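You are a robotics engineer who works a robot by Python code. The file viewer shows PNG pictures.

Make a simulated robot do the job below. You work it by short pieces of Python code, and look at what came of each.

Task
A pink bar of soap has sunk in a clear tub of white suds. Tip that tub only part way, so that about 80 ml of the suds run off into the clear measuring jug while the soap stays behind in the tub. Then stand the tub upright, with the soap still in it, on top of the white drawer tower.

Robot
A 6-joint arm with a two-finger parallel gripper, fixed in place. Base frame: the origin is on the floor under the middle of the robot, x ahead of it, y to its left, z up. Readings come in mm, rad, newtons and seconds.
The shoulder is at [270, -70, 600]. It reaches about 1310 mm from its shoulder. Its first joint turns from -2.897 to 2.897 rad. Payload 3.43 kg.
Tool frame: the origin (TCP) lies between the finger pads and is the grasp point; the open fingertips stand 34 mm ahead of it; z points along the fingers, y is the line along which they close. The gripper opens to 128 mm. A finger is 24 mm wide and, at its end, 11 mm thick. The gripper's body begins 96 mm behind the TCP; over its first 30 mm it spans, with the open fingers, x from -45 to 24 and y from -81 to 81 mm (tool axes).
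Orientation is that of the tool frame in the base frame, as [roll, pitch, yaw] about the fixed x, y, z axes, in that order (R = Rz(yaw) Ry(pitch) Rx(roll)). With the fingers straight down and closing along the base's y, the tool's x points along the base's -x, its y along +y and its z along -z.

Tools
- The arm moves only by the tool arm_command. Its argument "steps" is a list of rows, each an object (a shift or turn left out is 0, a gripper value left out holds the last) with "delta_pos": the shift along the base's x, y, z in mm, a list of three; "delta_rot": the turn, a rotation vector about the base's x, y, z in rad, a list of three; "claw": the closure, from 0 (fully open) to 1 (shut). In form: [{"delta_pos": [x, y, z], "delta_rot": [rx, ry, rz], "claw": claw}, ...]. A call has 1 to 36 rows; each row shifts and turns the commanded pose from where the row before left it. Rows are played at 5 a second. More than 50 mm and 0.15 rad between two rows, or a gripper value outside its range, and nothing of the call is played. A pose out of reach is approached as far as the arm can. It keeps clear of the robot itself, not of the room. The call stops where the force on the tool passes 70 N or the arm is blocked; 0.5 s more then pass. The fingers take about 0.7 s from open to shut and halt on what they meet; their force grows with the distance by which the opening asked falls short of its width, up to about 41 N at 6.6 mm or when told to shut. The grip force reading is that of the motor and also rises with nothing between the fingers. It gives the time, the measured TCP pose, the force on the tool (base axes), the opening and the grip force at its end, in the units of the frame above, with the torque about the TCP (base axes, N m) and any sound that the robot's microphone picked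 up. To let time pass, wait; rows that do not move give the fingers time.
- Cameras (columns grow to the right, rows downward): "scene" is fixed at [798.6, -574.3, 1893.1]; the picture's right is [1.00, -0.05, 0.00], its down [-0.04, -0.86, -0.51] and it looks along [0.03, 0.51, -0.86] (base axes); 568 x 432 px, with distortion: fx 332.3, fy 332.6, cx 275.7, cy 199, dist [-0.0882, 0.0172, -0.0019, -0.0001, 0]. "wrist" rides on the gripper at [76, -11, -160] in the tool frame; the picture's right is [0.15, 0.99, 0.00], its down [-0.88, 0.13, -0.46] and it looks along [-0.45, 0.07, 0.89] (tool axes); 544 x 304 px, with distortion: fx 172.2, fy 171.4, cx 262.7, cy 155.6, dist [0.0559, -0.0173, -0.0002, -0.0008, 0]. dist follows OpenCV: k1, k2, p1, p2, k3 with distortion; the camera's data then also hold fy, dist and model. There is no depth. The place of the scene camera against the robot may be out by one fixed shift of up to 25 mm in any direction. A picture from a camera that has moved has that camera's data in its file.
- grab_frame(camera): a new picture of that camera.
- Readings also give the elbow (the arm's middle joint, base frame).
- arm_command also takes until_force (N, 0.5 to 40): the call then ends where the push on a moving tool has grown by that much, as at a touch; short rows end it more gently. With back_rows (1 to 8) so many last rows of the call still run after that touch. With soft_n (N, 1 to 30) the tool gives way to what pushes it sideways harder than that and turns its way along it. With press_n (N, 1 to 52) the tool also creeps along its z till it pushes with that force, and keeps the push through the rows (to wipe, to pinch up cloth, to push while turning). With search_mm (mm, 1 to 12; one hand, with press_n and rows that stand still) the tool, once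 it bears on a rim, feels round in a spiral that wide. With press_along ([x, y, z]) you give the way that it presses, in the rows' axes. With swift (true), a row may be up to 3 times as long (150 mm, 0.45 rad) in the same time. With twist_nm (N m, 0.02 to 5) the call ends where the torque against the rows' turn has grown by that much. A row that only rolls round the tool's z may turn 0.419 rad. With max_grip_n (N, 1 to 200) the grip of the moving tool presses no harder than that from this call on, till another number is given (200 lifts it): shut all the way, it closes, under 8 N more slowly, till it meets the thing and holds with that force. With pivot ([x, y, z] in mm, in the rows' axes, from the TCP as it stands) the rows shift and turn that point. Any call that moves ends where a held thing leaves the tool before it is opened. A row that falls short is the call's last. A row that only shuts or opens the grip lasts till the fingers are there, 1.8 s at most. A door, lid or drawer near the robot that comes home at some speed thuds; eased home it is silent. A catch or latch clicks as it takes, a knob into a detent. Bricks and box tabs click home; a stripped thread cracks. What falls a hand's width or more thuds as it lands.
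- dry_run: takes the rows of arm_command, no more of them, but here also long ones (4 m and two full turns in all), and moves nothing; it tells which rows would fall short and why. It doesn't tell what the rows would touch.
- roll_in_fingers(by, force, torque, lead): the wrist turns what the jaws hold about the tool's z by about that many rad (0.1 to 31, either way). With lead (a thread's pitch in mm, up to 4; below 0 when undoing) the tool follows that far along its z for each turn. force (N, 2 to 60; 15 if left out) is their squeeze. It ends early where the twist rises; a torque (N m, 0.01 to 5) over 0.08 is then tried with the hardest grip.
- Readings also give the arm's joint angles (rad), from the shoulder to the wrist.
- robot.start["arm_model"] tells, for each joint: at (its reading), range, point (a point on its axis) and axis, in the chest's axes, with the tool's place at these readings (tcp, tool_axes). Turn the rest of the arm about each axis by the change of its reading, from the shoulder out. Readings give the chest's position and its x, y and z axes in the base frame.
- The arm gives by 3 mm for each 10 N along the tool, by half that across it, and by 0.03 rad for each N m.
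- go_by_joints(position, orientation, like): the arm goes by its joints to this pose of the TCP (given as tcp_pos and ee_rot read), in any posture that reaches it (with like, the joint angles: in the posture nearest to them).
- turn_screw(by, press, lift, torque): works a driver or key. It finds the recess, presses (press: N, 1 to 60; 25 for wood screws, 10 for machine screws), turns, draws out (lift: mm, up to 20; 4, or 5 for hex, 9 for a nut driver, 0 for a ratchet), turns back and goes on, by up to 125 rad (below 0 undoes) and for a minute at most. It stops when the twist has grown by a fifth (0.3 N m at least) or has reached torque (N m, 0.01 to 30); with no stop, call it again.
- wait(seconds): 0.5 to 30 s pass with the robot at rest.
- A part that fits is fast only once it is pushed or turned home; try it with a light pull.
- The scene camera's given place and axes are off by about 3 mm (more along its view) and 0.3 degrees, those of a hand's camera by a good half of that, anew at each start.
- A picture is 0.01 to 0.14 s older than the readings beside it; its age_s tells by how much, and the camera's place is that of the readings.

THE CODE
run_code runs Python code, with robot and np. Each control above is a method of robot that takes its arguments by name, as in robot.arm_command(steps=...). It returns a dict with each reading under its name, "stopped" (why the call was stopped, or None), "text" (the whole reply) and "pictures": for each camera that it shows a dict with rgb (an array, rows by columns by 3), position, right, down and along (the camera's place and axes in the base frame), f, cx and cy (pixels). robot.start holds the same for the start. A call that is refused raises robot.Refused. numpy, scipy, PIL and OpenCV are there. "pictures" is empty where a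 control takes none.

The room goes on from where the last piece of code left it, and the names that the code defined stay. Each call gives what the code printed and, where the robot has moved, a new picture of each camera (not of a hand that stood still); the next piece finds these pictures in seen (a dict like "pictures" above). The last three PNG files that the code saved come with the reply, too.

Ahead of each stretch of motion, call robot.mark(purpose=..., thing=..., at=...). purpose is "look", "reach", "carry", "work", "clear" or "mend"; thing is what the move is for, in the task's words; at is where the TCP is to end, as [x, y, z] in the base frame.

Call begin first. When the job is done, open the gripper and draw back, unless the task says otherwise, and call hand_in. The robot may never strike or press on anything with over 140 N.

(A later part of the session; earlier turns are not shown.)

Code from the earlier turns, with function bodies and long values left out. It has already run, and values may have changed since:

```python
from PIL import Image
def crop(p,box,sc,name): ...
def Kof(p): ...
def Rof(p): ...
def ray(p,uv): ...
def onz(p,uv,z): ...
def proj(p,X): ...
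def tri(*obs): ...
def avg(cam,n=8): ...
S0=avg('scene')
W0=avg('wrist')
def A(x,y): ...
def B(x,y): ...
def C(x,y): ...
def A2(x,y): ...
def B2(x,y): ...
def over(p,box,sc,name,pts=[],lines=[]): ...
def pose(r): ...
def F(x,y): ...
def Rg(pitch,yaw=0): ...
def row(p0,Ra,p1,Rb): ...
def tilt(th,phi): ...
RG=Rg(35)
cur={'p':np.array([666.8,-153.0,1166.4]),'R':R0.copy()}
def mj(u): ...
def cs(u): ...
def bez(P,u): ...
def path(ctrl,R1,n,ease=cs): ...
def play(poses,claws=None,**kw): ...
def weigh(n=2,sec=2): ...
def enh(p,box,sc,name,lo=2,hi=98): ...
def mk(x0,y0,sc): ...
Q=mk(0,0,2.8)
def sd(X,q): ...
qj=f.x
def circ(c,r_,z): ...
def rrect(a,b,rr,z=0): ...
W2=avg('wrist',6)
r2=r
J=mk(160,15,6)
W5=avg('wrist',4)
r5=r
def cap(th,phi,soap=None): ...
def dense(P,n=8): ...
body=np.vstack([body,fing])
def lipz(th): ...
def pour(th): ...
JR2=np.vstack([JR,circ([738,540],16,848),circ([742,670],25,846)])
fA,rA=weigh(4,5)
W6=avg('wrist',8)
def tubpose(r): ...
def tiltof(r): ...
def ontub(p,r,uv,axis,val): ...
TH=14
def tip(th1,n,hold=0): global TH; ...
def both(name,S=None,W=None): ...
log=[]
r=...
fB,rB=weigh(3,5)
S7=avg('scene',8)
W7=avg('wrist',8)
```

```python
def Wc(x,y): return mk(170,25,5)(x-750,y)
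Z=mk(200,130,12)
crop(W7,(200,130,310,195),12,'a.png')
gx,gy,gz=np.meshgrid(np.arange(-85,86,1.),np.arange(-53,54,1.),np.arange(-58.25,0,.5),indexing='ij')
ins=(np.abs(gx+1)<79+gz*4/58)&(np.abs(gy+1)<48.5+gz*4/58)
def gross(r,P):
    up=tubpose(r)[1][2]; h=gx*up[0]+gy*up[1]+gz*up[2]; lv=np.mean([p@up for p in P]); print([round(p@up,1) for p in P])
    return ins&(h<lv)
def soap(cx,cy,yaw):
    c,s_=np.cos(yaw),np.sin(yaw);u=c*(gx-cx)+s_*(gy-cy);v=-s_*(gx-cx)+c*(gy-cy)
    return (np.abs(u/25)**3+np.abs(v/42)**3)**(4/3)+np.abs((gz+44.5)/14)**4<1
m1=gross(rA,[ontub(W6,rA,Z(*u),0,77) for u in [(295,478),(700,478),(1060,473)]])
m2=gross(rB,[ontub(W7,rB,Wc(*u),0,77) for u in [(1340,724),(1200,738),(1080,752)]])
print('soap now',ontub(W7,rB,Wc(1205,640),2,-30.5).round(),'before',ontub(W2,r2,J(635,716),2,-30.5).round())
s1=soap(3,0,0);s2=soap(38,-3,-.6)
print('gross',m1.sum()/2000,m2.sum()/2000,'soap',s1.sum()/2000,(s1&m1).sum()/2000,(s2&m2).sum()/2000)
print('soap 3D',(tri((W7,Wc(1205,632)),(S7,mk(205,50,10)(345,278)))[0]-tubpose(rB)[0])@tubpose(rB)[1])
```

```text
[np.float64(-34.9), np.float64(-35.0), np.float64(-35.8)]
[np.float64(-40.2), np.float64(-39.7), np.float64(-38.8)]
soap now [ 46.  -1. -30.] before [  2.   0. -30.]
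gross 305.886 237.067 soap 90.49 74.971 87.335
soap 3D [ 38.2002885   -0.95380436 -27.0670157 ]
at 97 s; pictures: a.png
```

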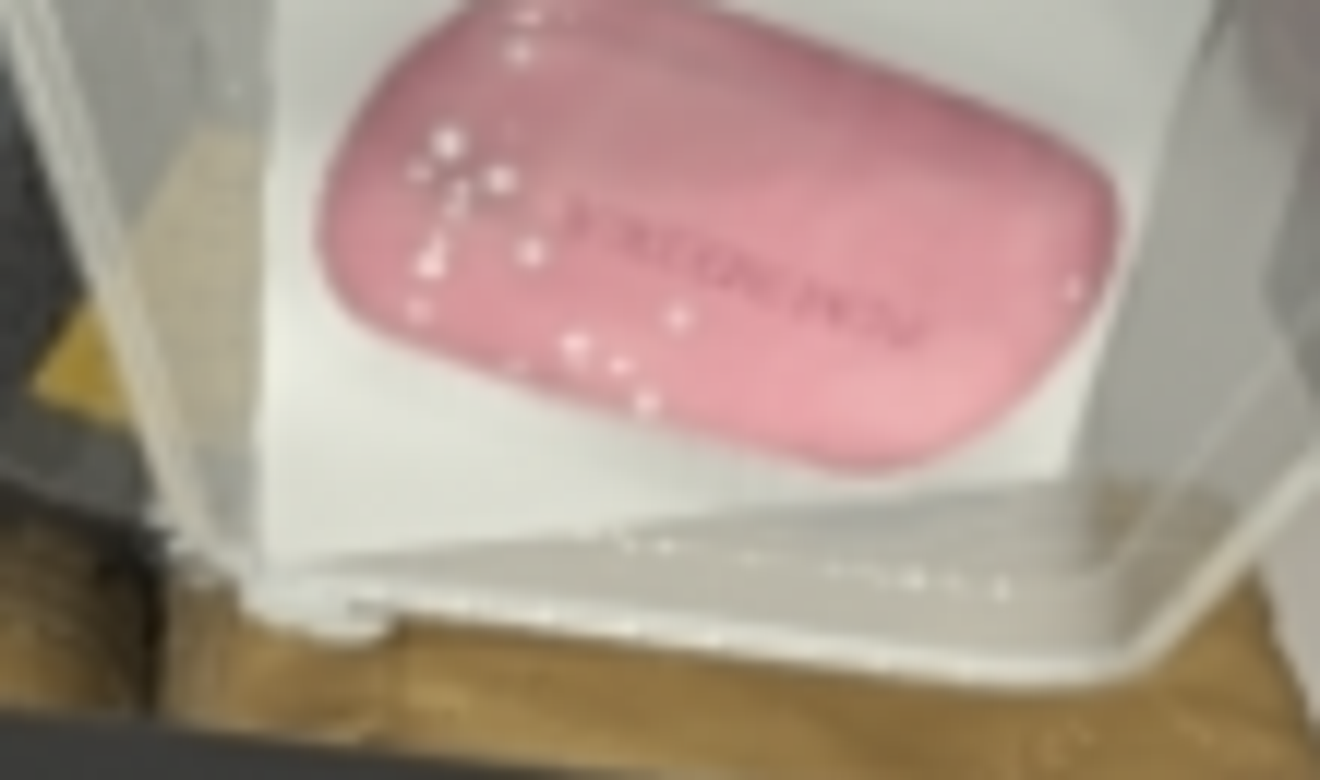

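```python
r=tip(24.15,3); print(tiltof(r))
both('a.png',r['pictures'].get('scene'),r['pictures'].get('wrist'))
r=robot.wait(seconds=3);print(r['mean force'],tiltof(r))
both('b.png')
fC,rC=weigh(3,5)
print((fC[2]-fA[2])/9.81*1000)
S8=avg('scene',8);W8=avg('wrist',8)
crop(W8,(200,130,310,195),12,'c.png')
def disc(S):
    a=S['f32'].mean(2)[105:128,238:266]; m=np.clip((a-85)/(125-85),0,1); m[:3]=0
    yy,xx=np.mgrid[105:128,238:266]; return m.sum().round(1),((m*xx).sum()/m.sum()).round(2),((m*yy).sum()/m.sum()).round(2)
print(disc(S7),disc(S8),proj(S8,[[740,598,714],[740,598,715]]))
```

```text
(np.float64(24.12), np.float64(-33.3))
[-0.09, 0.07, -2.96] (np.float64(24.12), np.float64(-33.3))
120.1 [669.5, 644.4, 930.6] [2.912, 0.248, 3.043] [[0.04, 0.06, -2.76], [0.06, 0.04, -2.82], [-0.07, -0.01, -2.78]] torque [0.02, 0.02, -0.02]
89.27964661909617
(np.float64(232.0), np.float64(251.35), np.float64(115.55)) (np.float64(233.3), np.float64(251.31), np.float64(115.43)) [[251.84737134 115.67511539]
 [251.8350386  115.52720377]]
at 124 s; pictures: scene, wrist, a.png, b.png, c.png
```

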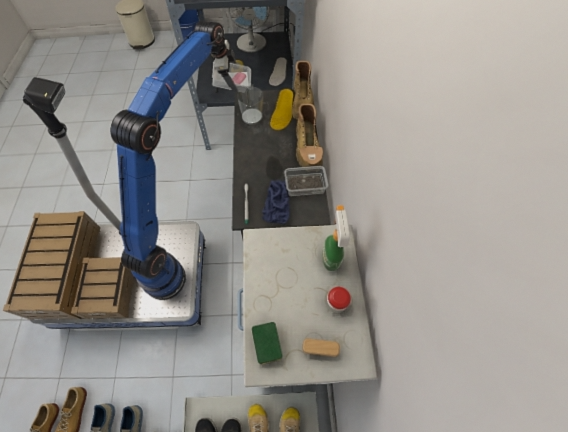

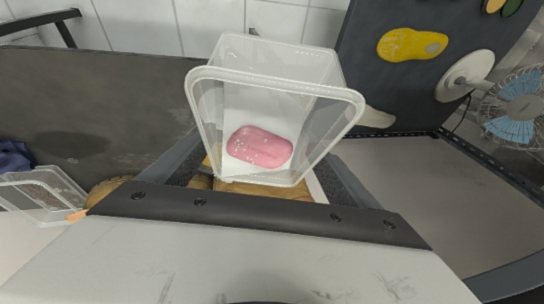

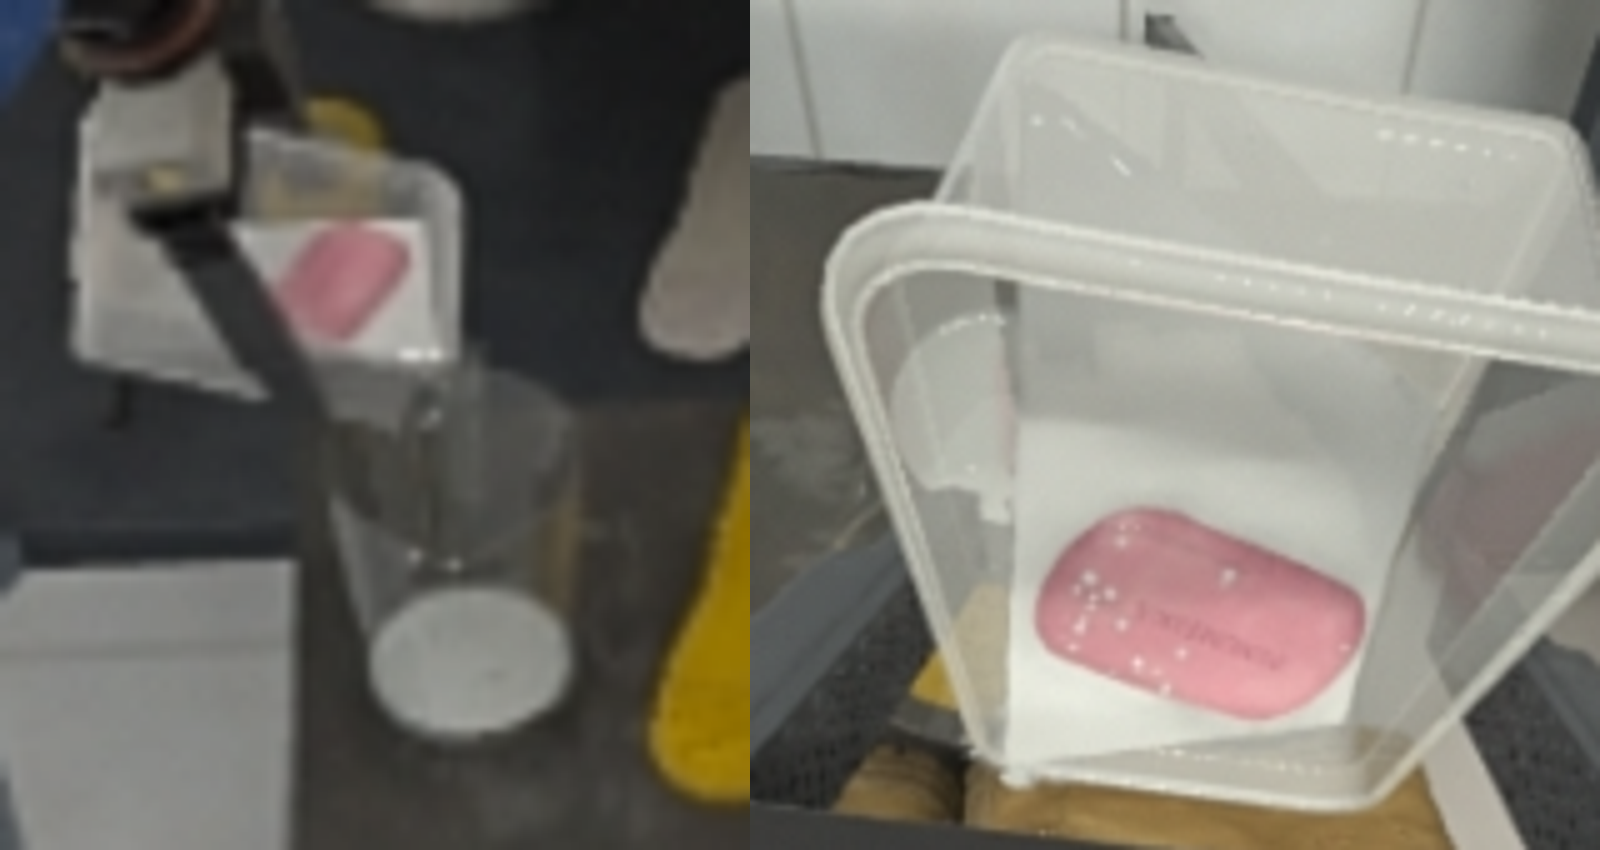

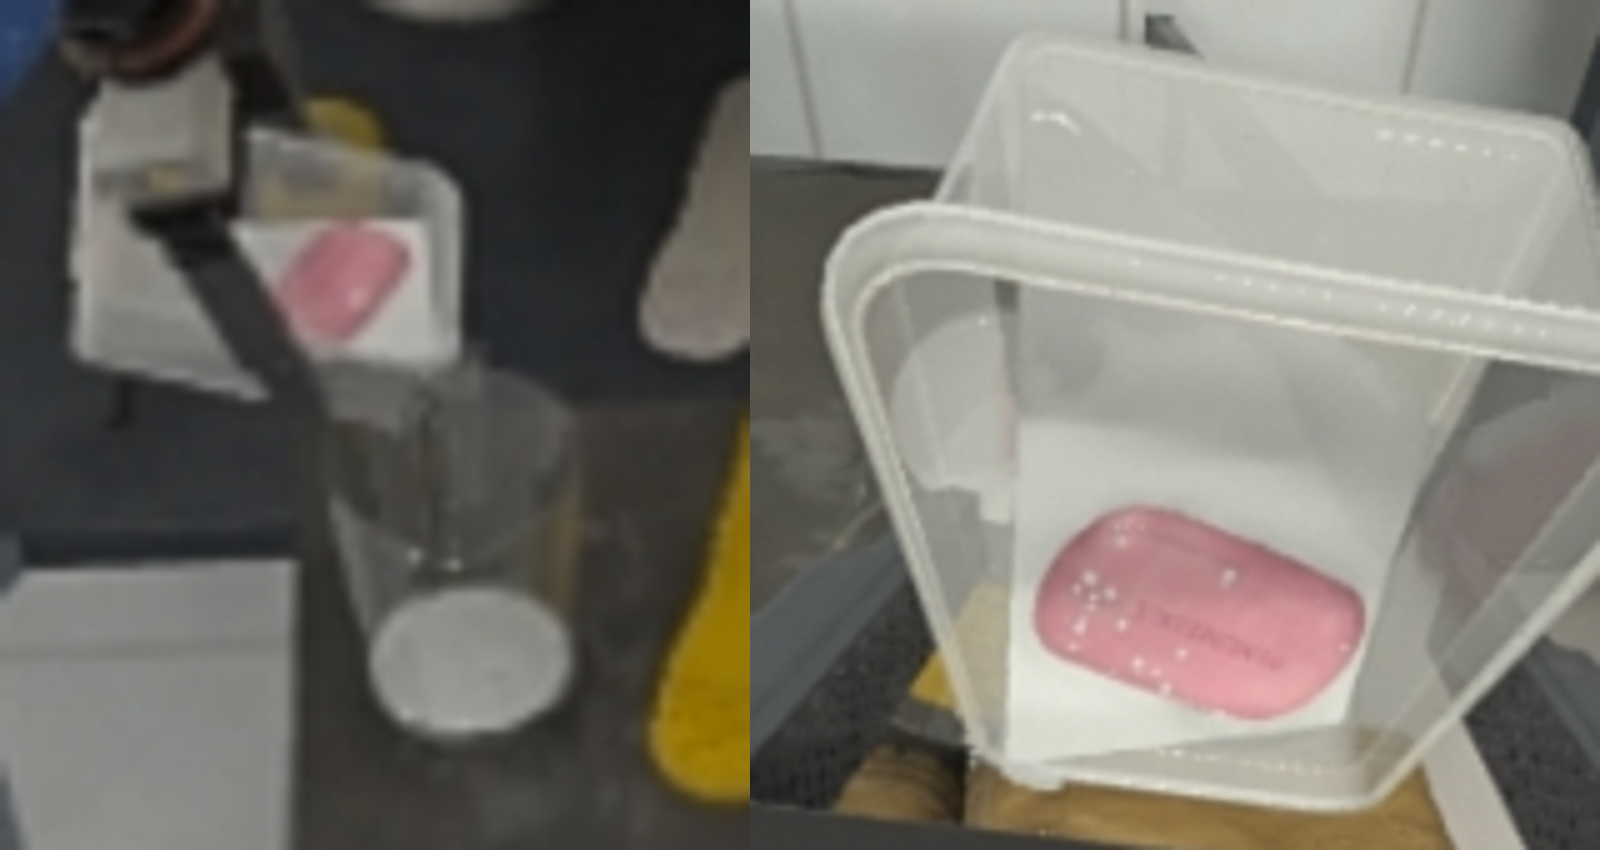

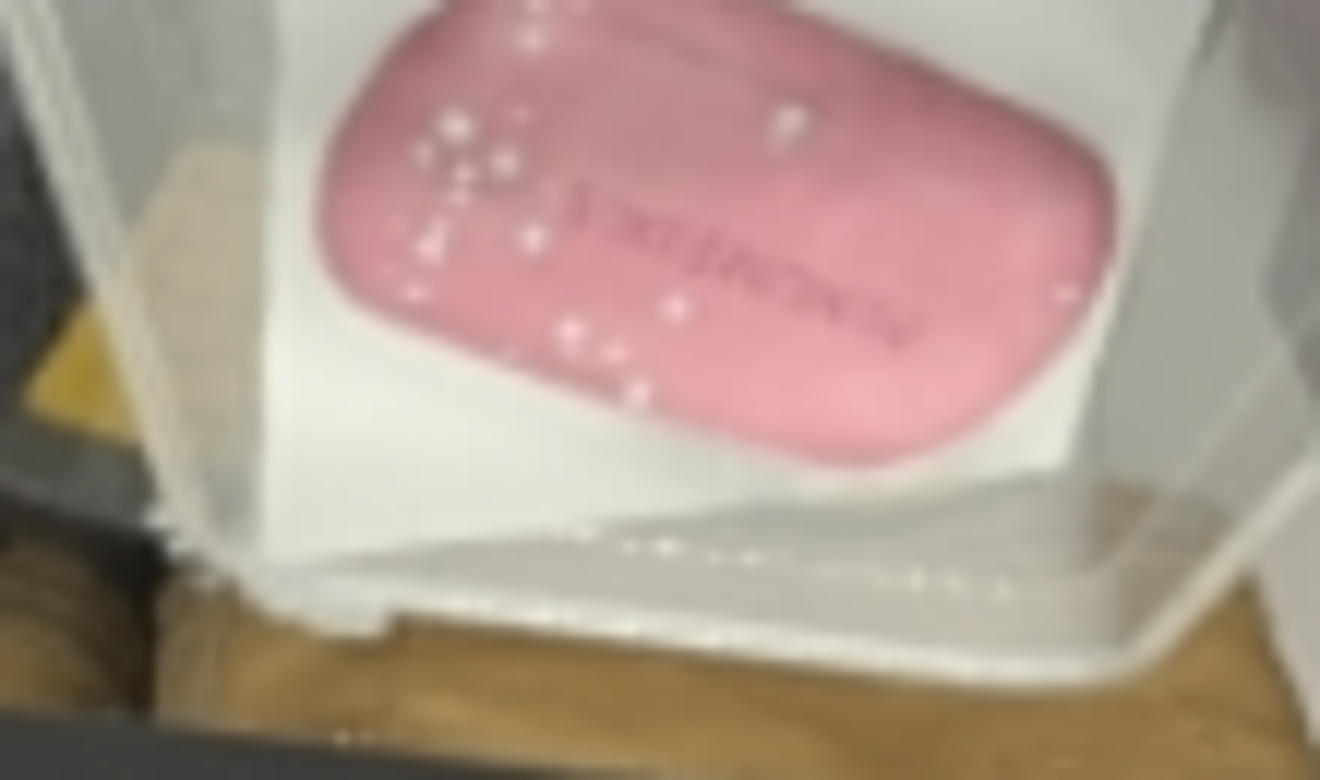

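```python
robot.mark(purpose='work',thing='right the tub over the measuring jug',at=pour(0)[0].round(1).tolist())
r=tip(0,13); print(r['text'],tiltof(r))
fD,rD=weigh(1,5)
W9=avg('wrist',6);S9=avg('scene',6)
crop(W9,(160,15,390,205),6,'a.png')
both('b.png',S9,W9); print(disc(S9))
```

```text
time: 127.2
tcp_pos: [666.0, 644.6, 915.2]
ee_rot: [-3.14, 0.612, -3.141]
ft_force: [-0.8, -0.2, -2.9]
torque: [-0.01, 0.05, -0.02]
opening: 110.2
grasp_force: 18.5
joint angles: [-1.234, 0.407, 0.0, 1.223, -0.593, 1.33, 1.326]
elbow: [359.9, 182.3, 1108.5]
joints allow a turn about the tool's z of: [1.571, -4.189]
chest position: [270.5, 1.1, 599.0]
chest axes: [[1.0, 0.0, -0.0015], [0.0, 1.0, -0.0016], [0.0015, 0.0016, 1.0]] (np.float64(0.11), np.float64(-58.7))
132.2 [666.0, 644.6, 915.1] [-3.14, 0.612, -3.141] [[0.06, 0.05, -2.81]] torque [0.01, -0.02, -0.01]
(np.float64(233.3), np.float64(251.45), np.float64(115.2))
at 132 s; pictures: scene, wrist, a.png, b.png
```

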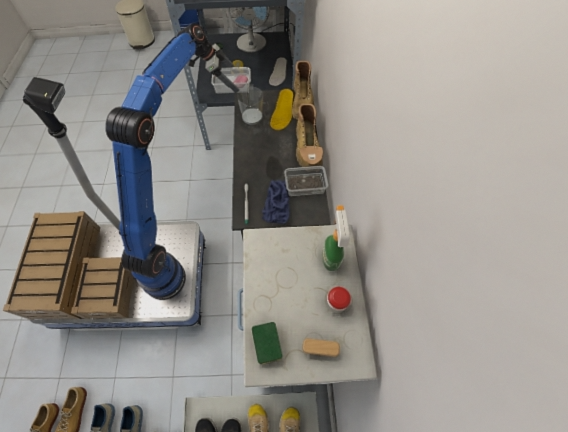

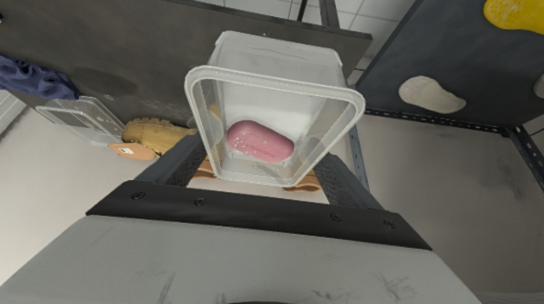

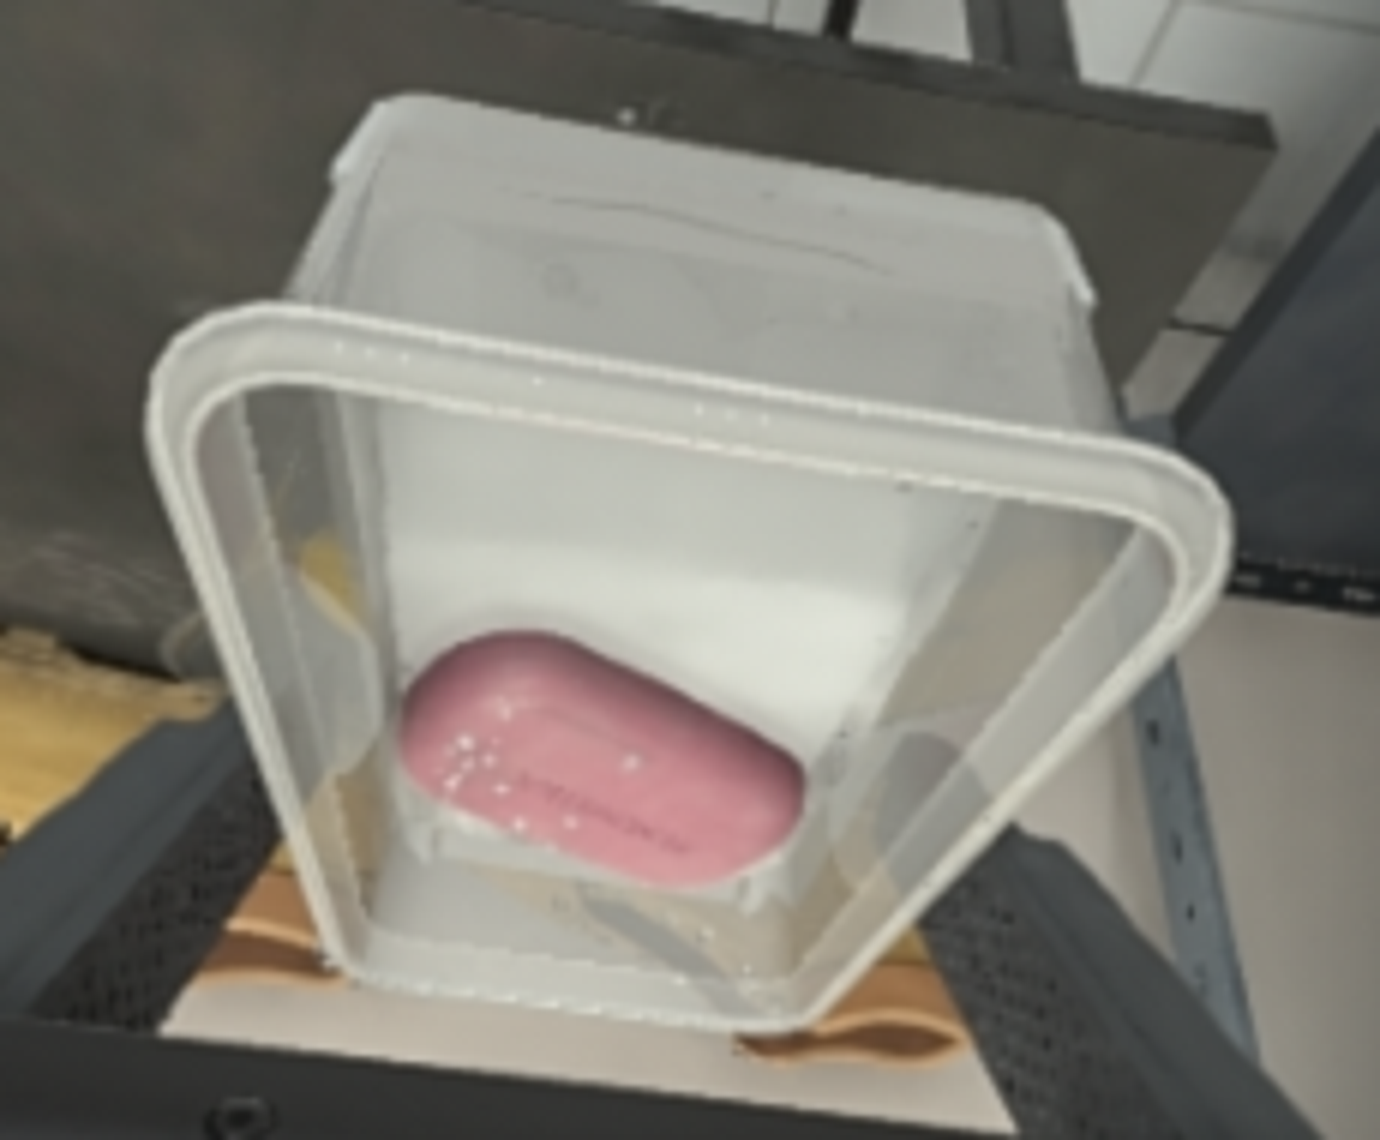

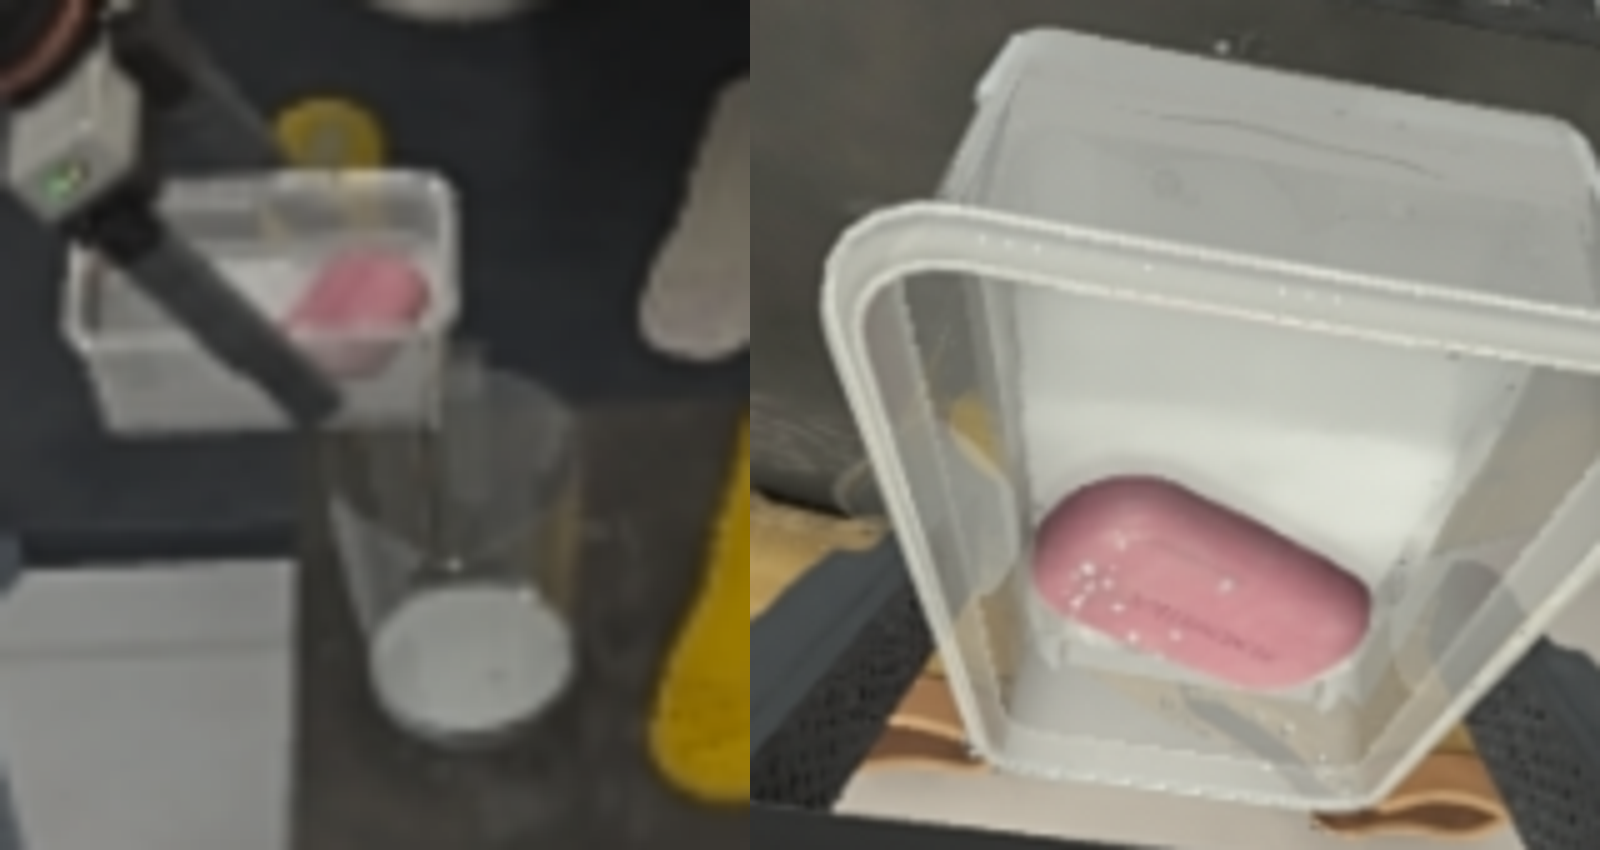

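```python
a=[ontub(W5,r5,J(*u),0,-79) for u in [(308,210),(1119,350)]];b=[ontub(W9,rD,J(*u),0,-78.6) for u in [(329,170),(1097,302)]]
print(np.round(a,1),np.round(b,1))
a2=[ontub(W5,r5,J(*u),0,77) for u in [(420,890),(757,940)]];b2=[ontub(W9,rD,J(*u),0,76.6) for u in [(423,862),(745,905)]]
print(np.round(a2,1),np.round(b2,1))
dz=np.mean(np.array(a+a2)[:,2]-np.array(b+b2)[:,2])
print(dz,(ins&~s1&(gz<-36.3)&(gz>-44.3)).sum()/2000/8*dz)
PL=np.array([827,-250,1035.])
ps=path([[672,615,1010],[700,250,1085],[820,-200,1120],PL],RG,28,mj)
print([int(np.linalg.norm((body+p)[:,None]-JR2[None],axis=2).min()) for p,Rr in ps[:14]])
print(np.array([p for p,_ in ps]).round()[8:].tolist())
w=[(cur['p'],cur['R'])]+ps; st=[row(*a,*b) for a,b in zip(w,w[1:])]
print(max(np.linalg.norm(x['delta_pos']) for x in st)); print(robot.dry_run(steps=st)['text'])
```

```text
[[-79.  -43.9 -28.5]
 [-79.   41.8 -28. ]] [[-78.6 -42.6 -36.9]
 [-78.6  42.4 -36.7]]
[[ 77.  -40.5 -24.8]
 [ 77.   40.3 -23.1]] [[ 76.6 -39.9 -31.8]
 [ 76.6  38.4 -31.4]]
8.063864300211197 82.67577672095283
[18, 19, 21, 26, 34, 43, 55, 68, 84, 101, 121, 165, 225, 294]
[[678.0, 555.0, 983.0], [684.0, 509.0, 1000.0], [692.0, 452.0, 1017.0], [702.0, 383.0, 1033.0], [714.0, 305.0, 1048.0], [729.0, 222.0, 1061.0], [745.0, 138.0, 1071.0], [761.0, 56.0, 1077.0], [776.0, -19.0, 1080.0], [790.0, -83.0, 1080.0], [802.0, -136.0, 1076.0], [811.0, -177.0, 1070.0], [818.0, -206.0, 1063.0], [822.0, -225.0, 1055.0], [825.0, -237.0, 1048.0], [826.0, -244.0, 1043.0], [827.0, -248.0, 1038.0], [827.0, -249.0, 1036.0], [827.0, -250.0, 1035.0], [827.0, -250.0, 1035.0]]
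86.52931955892447
every row is in reach
at 132 s; pictures: scene, wrist
```

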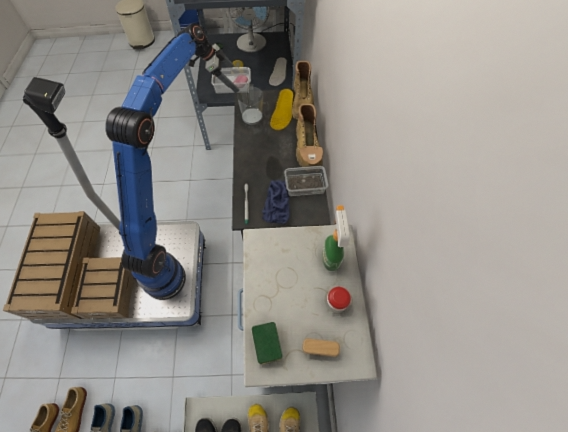

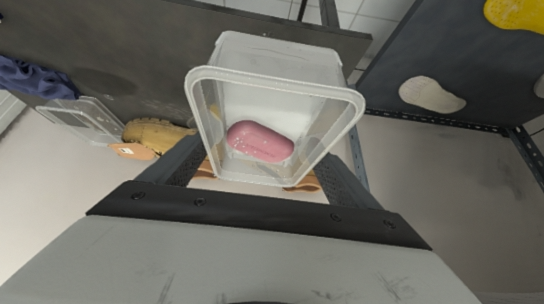

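```python
def arcpath(ctrl,Rr,n,ramp):
    P=[cur['p']]+list(ctrl); u=np.linspace(0,1,400); X=np.array([bez(P,v) for v in u]); L=np.r_[0,np.cumsum(np.linalg.norm(np.diff(X,axis=0),axis=1))]
    k=np.arange(n)+.5; v=cs(np.clip(np.minimum(k,n-k)/ramp,0,1)); sL=np.cumsum(v)/v.sum()*L[-1]
    return [(bez(P,np.interp(x,L,u)),Rr) for x in sL]
ps=arcpath([[672,615,1010],[700,250,1085],[820,-200,1120],PL],RG,32,9)
robot.mark(purpose='carry',thing='clear tub with the soap to the top of the white drawer tower',at=[827,-250,1007])
r=play(ps);print(r['text'],tiltof(r))
W10=avg('wrist',4);S10=avg('scene',6);r10=r
top=dense(np.array([[717.5,-563,957],[717.5,-126,957],[1057,-126,957]]),20)
over(W10,(0,0,544,304),2.8,'a.png',lines=[top])
crop(S10,(200,190,400,410),5,'b.png')
crop(S10,(225,75,305,185),10,'c.png')
```

```text
time: 139.5
tcp_pos: [825.2, -249.3, 1037.6]
ee_rot: [-3.141, 0.612, 3.141]
ft_force: [-0.2, -0.3, -3.0]
torque: [-0.01, 0.01, -0.02]
opening: 110.2
grasp_force: 18.0
joint angles: [0.41, -0.145, 0.0, 1.66, 0.265, 1.068, -0.471]
elbow: [235.9, -55.1, 1173.0]
joints allow a turn about the tool's z of: [3.491, -2.443]
chest position: [272.3, -1.1, 598.8]
chest axes: [[1.0, 0.0, -0.0014], [0.0, 1.0, 0.001], [0.0014, -0.001, 1.0]] (np.float64(0.15), np.float64(-68.0))
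at 140 s; pictures: scene, wrist, a.png, b.png, c.png
```

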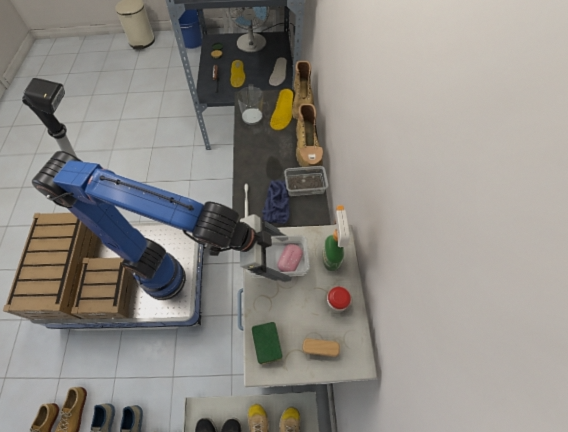

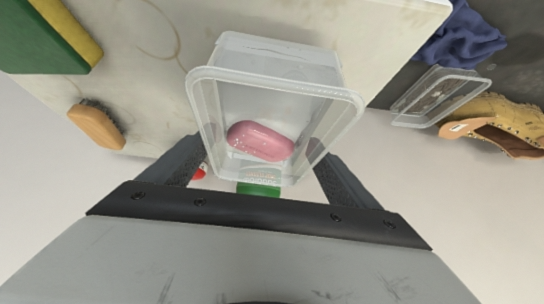

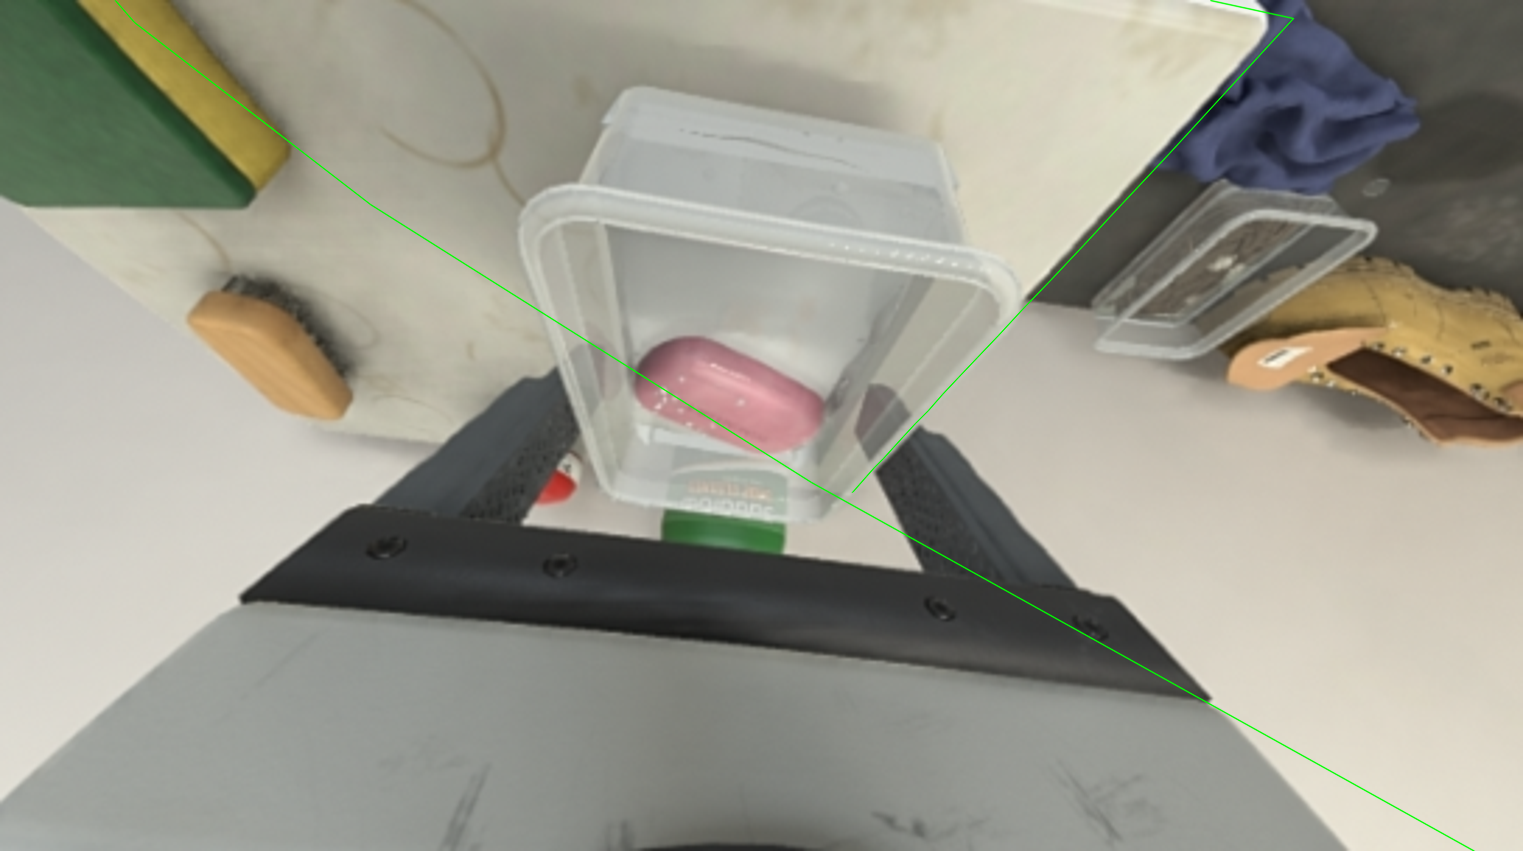

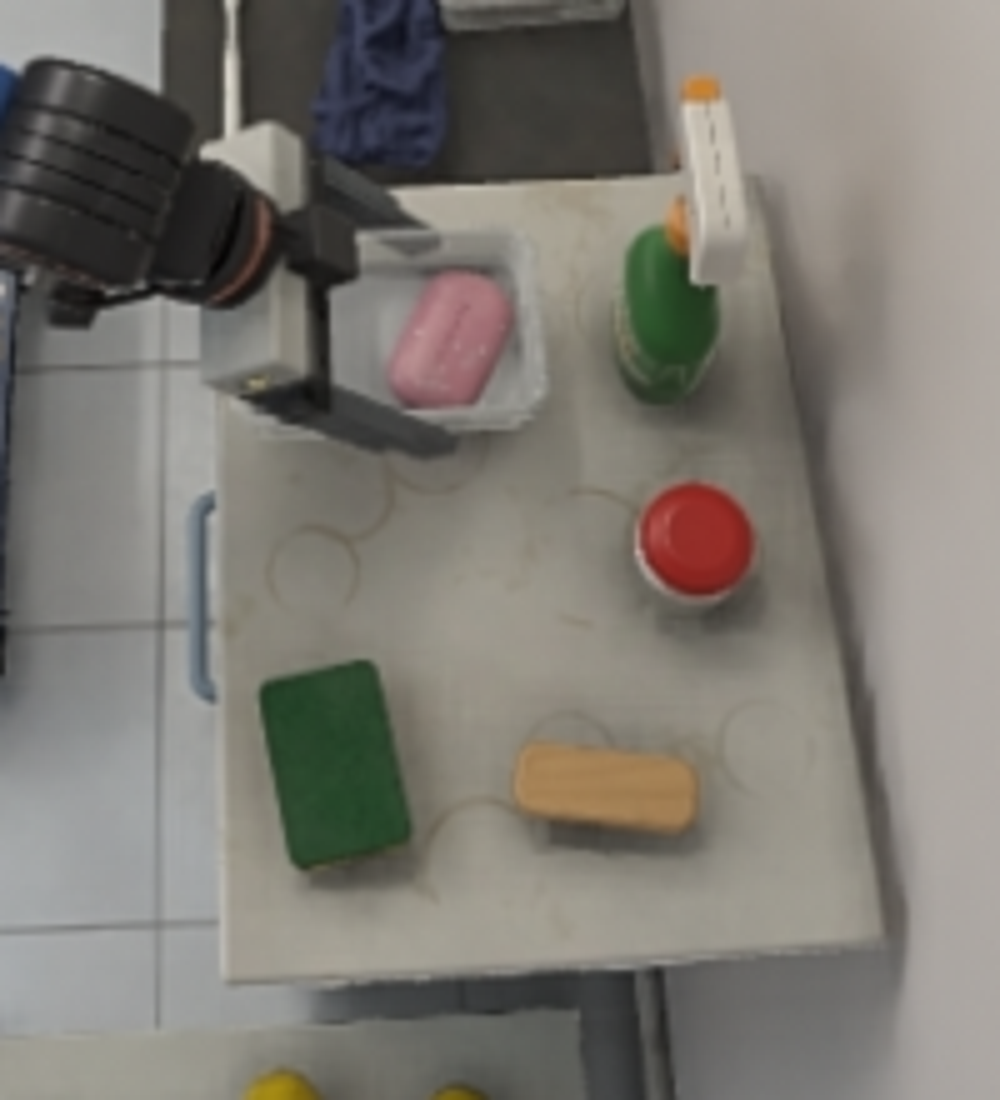

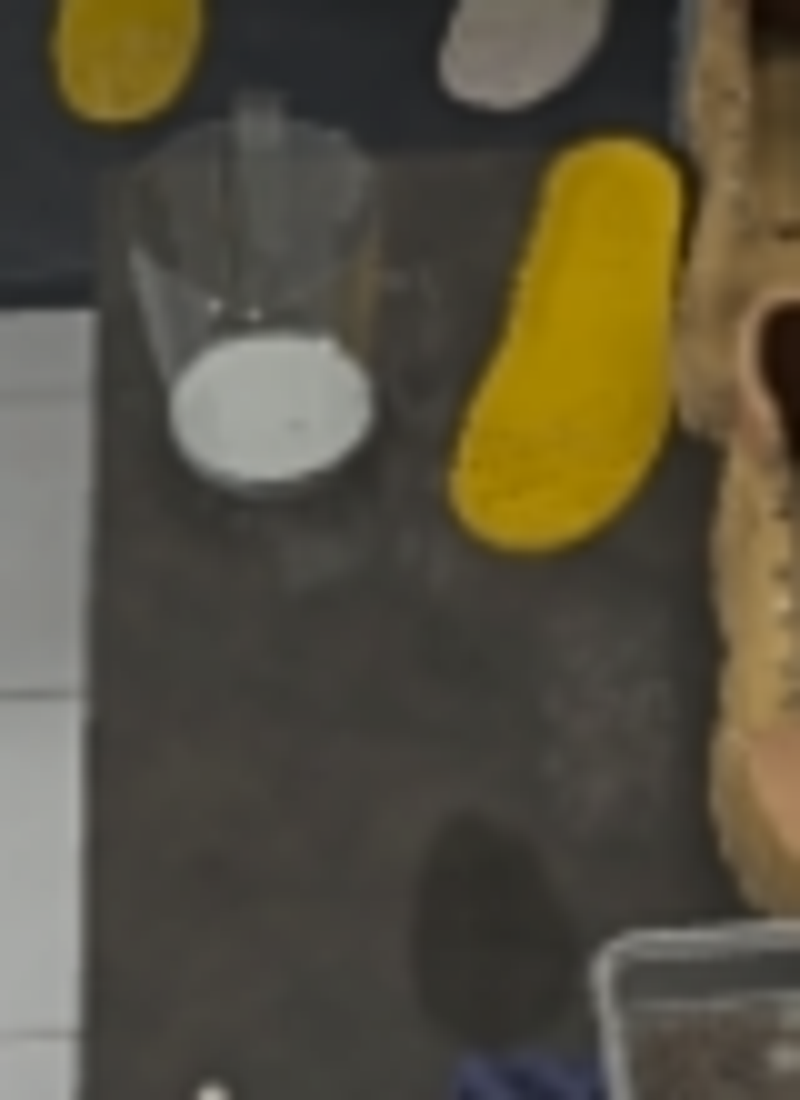

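```python
print(tri((W10,Q(1268,20)),(W0,(270.5,132)),(S0,C(217,198))))
zs=[1031,1026,1021,1016,1012,1009,1007,1005,1003,1001,999,997,995,993,991]
r=play([(np.array([827,-250,z*1.]),RG) for z in zs],until_force=2.5)
print(r['text'],tiltof(r))
```

```text
(array([ 718.6, -126.3,  952.6]), [2.3, 2.2, 2.8])
time: 141.6
tcp_pos: [824.8, -248.7, 1010.1]
ee_rot: [-3.141, 0.612, -3.141]
ft_force: [0.4, 0.3, -1.8]
torque: [-0.07, -0.05, -0.01]
opening: 110.2
grasp_force: 18.2
joint angles: [0.41, -0.152, 0.0, 1.721, 0.274, 1.016, -0.489]
elbow: [231.0, -49.9, 1174.8]
joints allow a turn about the tool's z of: [3.491, -2.443]
chest position: [272.3, -1.1, 598.8]
chest axes: [[1.0, 0.0, -0.0014], [0.0, 1.0, 0.001], [0.0014, -0.001, 1.0]]
stopped in row 8: the force on the tool changed by as much as was asked; the commanded pose now lies on the row's line, as far along as the tool got (np.float64(0.15), np.float64(-68.0))
at 142 s; pictures: scene, wrist
```

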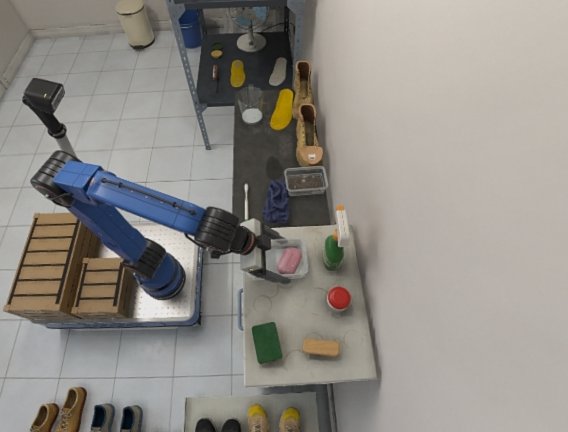

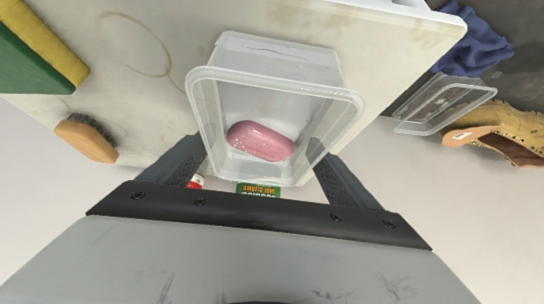

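```python
r=robot.wait(seconds=1);print(r['mean force'])
if r['mean force'][2]<-1.0:
    r=robot.arm_command(steps=[{'delta_pos':[0,0,-.8]}]*2+[{}]*4);print(r['text'])
```

```text
[-0.19, 0.03, -2.34]
time: 143.9
tcp_pos: [824.9, -248.7, 1009.9]
ee_rot: [-3.137, 0.614, -3.14]
ft_force: [-2.5, 0.7, 3.4]
mean force: [0.25, -0.24, 1.98]
torque: [-0.07, 0.0, 0.01]
opening: 110.2
grasp_force: 17.6
joint angles: [0.41, -0.152, 0.0, 1.723, 0.272, 1.012, -0.489]
elbow: [231.0, -49.9, 1174.8]
joints allow a turn about the tool's z of: [3.491, -2.443]
chest position: [272.2, -1.1, 598.9]
chest axes: [[1.0, 0.0, -0.0013], [0.0, 1.0, 0.0009], [0.0013, -0.0009, 1.0]]
at 144 s; pictures: scene, wrist
```

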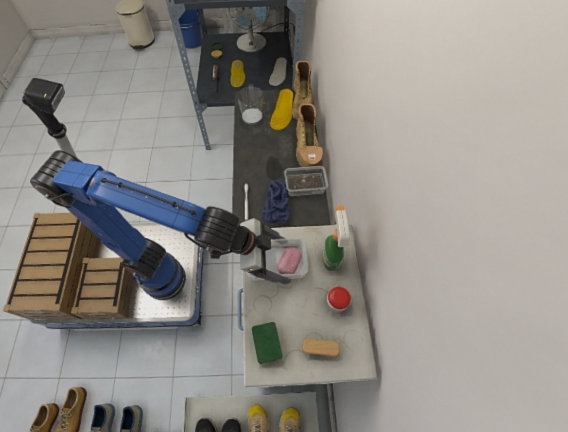

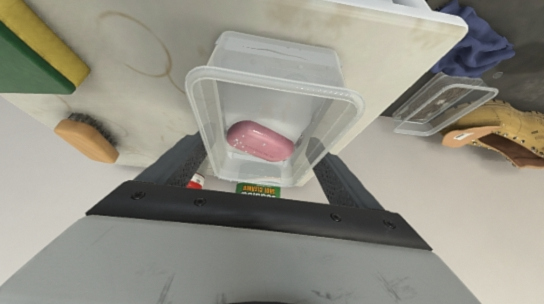

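```python
cur['p'],cur['R']=pose(r)
end=cur['p']-RG[:,2]*190
robot.mark(purpose='clear',thing='clear tub with the soap',at=end.round(1).tolist())
r=robot.arm_command(steps=[{'claw':0.0}]);print(r['opening'],r['ft_force'])
assert r['opening']>125
r=play(path([end],cur['R'],10));print(r['text'])
S11=avg('scene',8);W11=avg('wrist',4)
crop(S11,(200,60,400,410),3.5,'a.png');crop(W11,(100,0,440,200),4,'b.png')
g=np.median(S11['f32']/np.maximum(S0['f32'],1))
d=np.clip(np.abs(S11['f32']/g-S0['f32'])*5,0,255).astype(np.uint8)
crop({'rgb':d},(200,60,400,410),3.5,'c.png')
```

```text
128.1 [0.0, -0.3, -0.5]
time: 147.5
tcp_pos: [715.6, -248.2, 1164.4]
ee_rot: [3.14, 0.612, -3.142]
ft_force: [-0.4, 0.0, 0.8]
torque: [0.0, -0.01, 0.04]
opening: 128.1
grasp_force: 0.0
joint angles: [0.534, -0.246, 0.0, 1.475, 0.304, 1.377, -0.51]
elbow: [187.3, -20.2, 1167.3]
joints allow a turn about the tool's z of: [3.491, -2.443]
chest position: [272.1, -1.0, 598.9]
chest axes: [[1.0, 0.0, -0.0012], [0.0, 1.0, 0.0008], [0.0012, -0.0008, 1.0]]
at 147 s; pictures: scene, wrist, a.png, b.png, c.png
```

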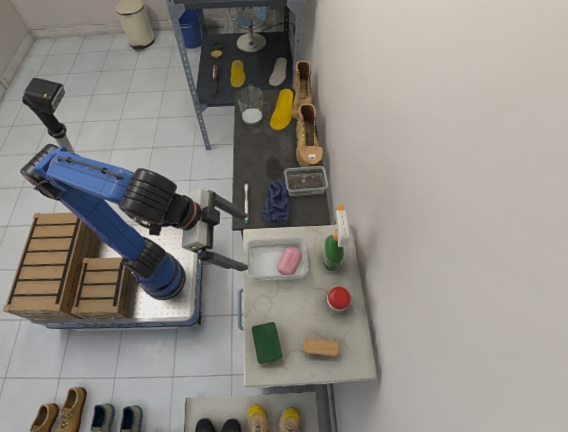

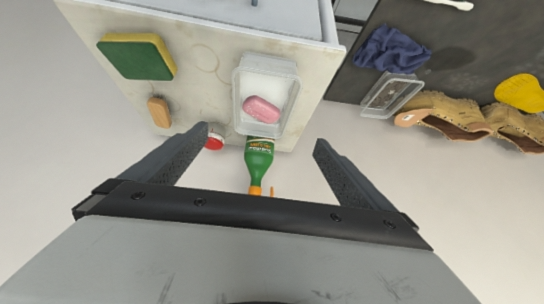

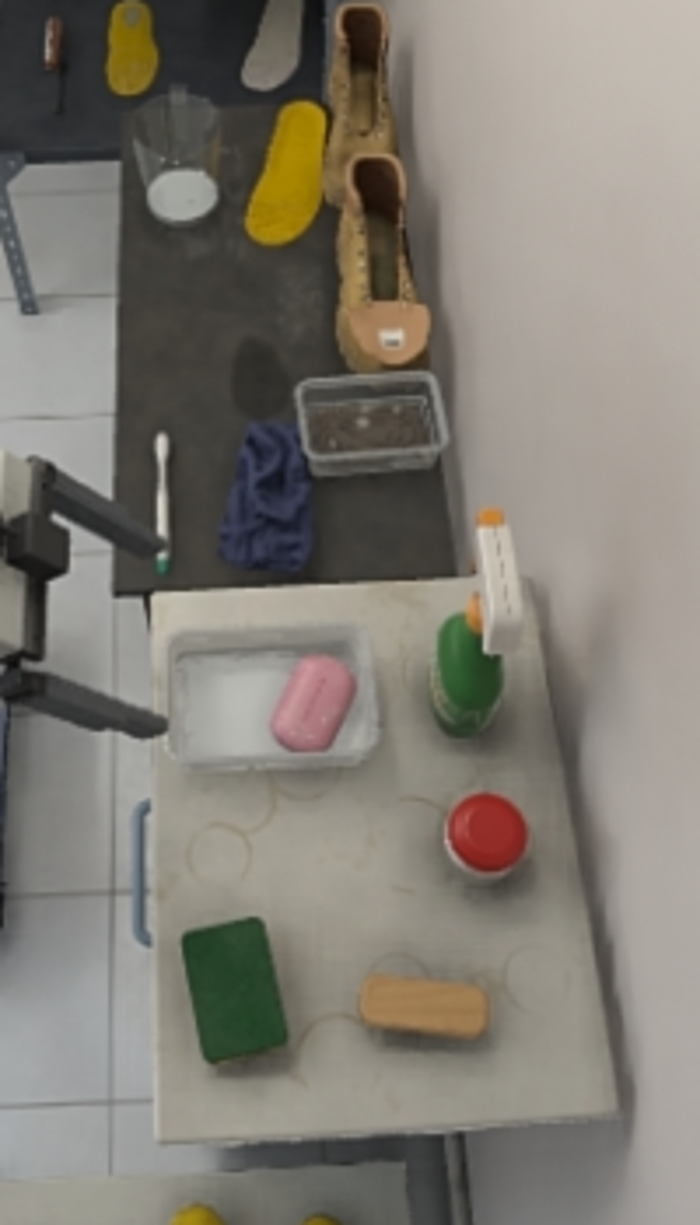

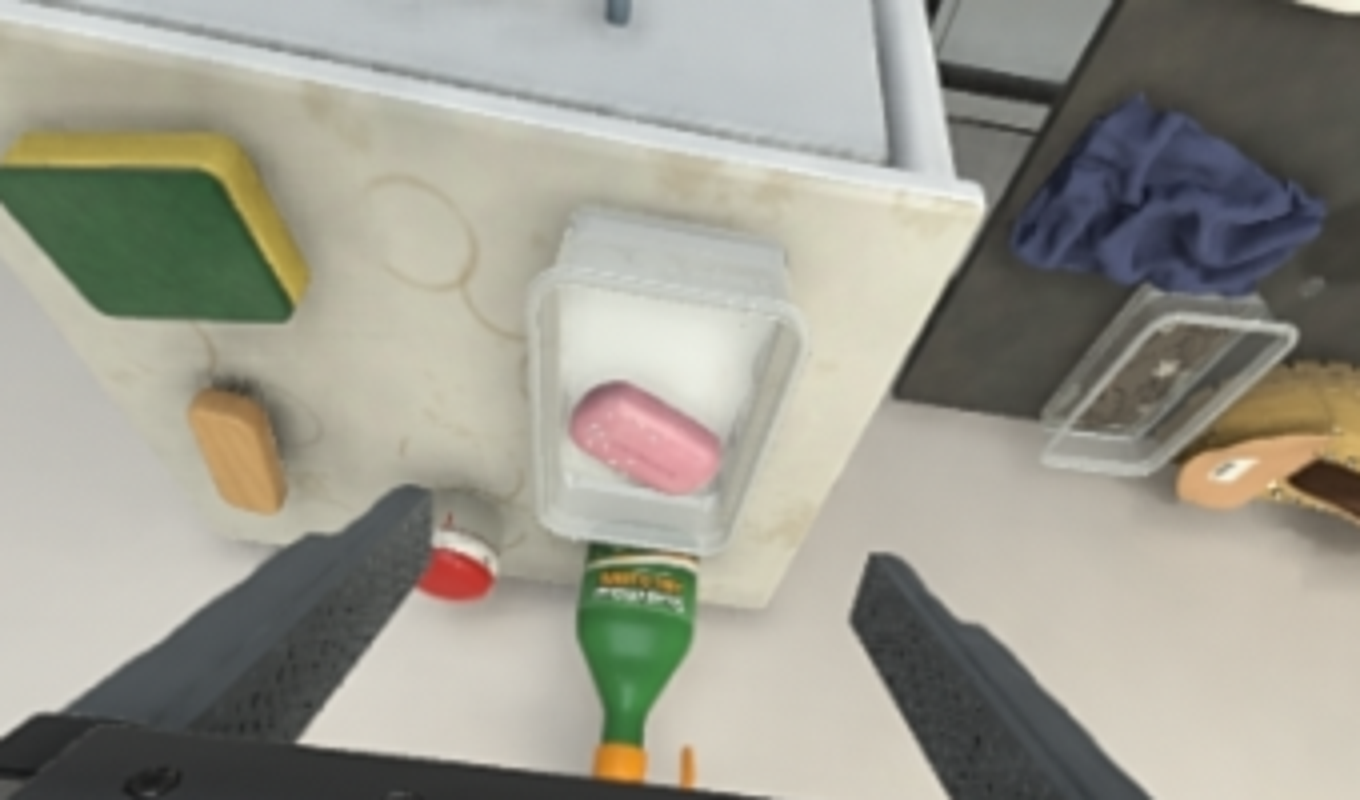

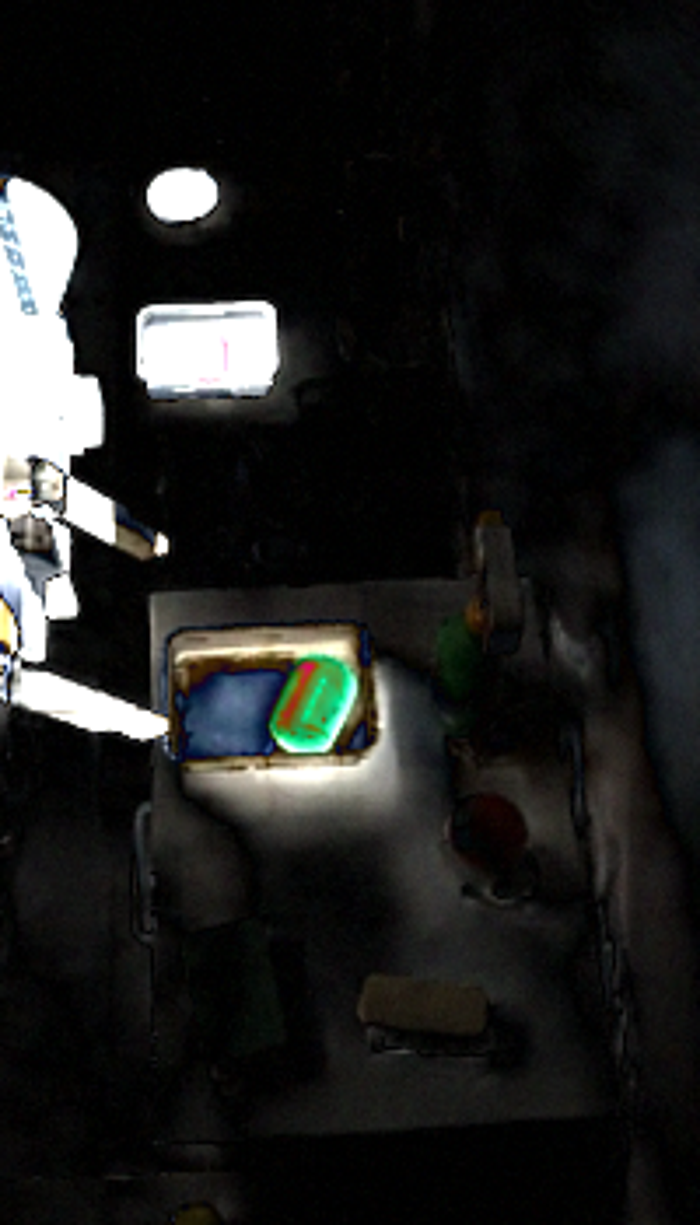

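Request:
hand_in()

```text
Handed in.
```

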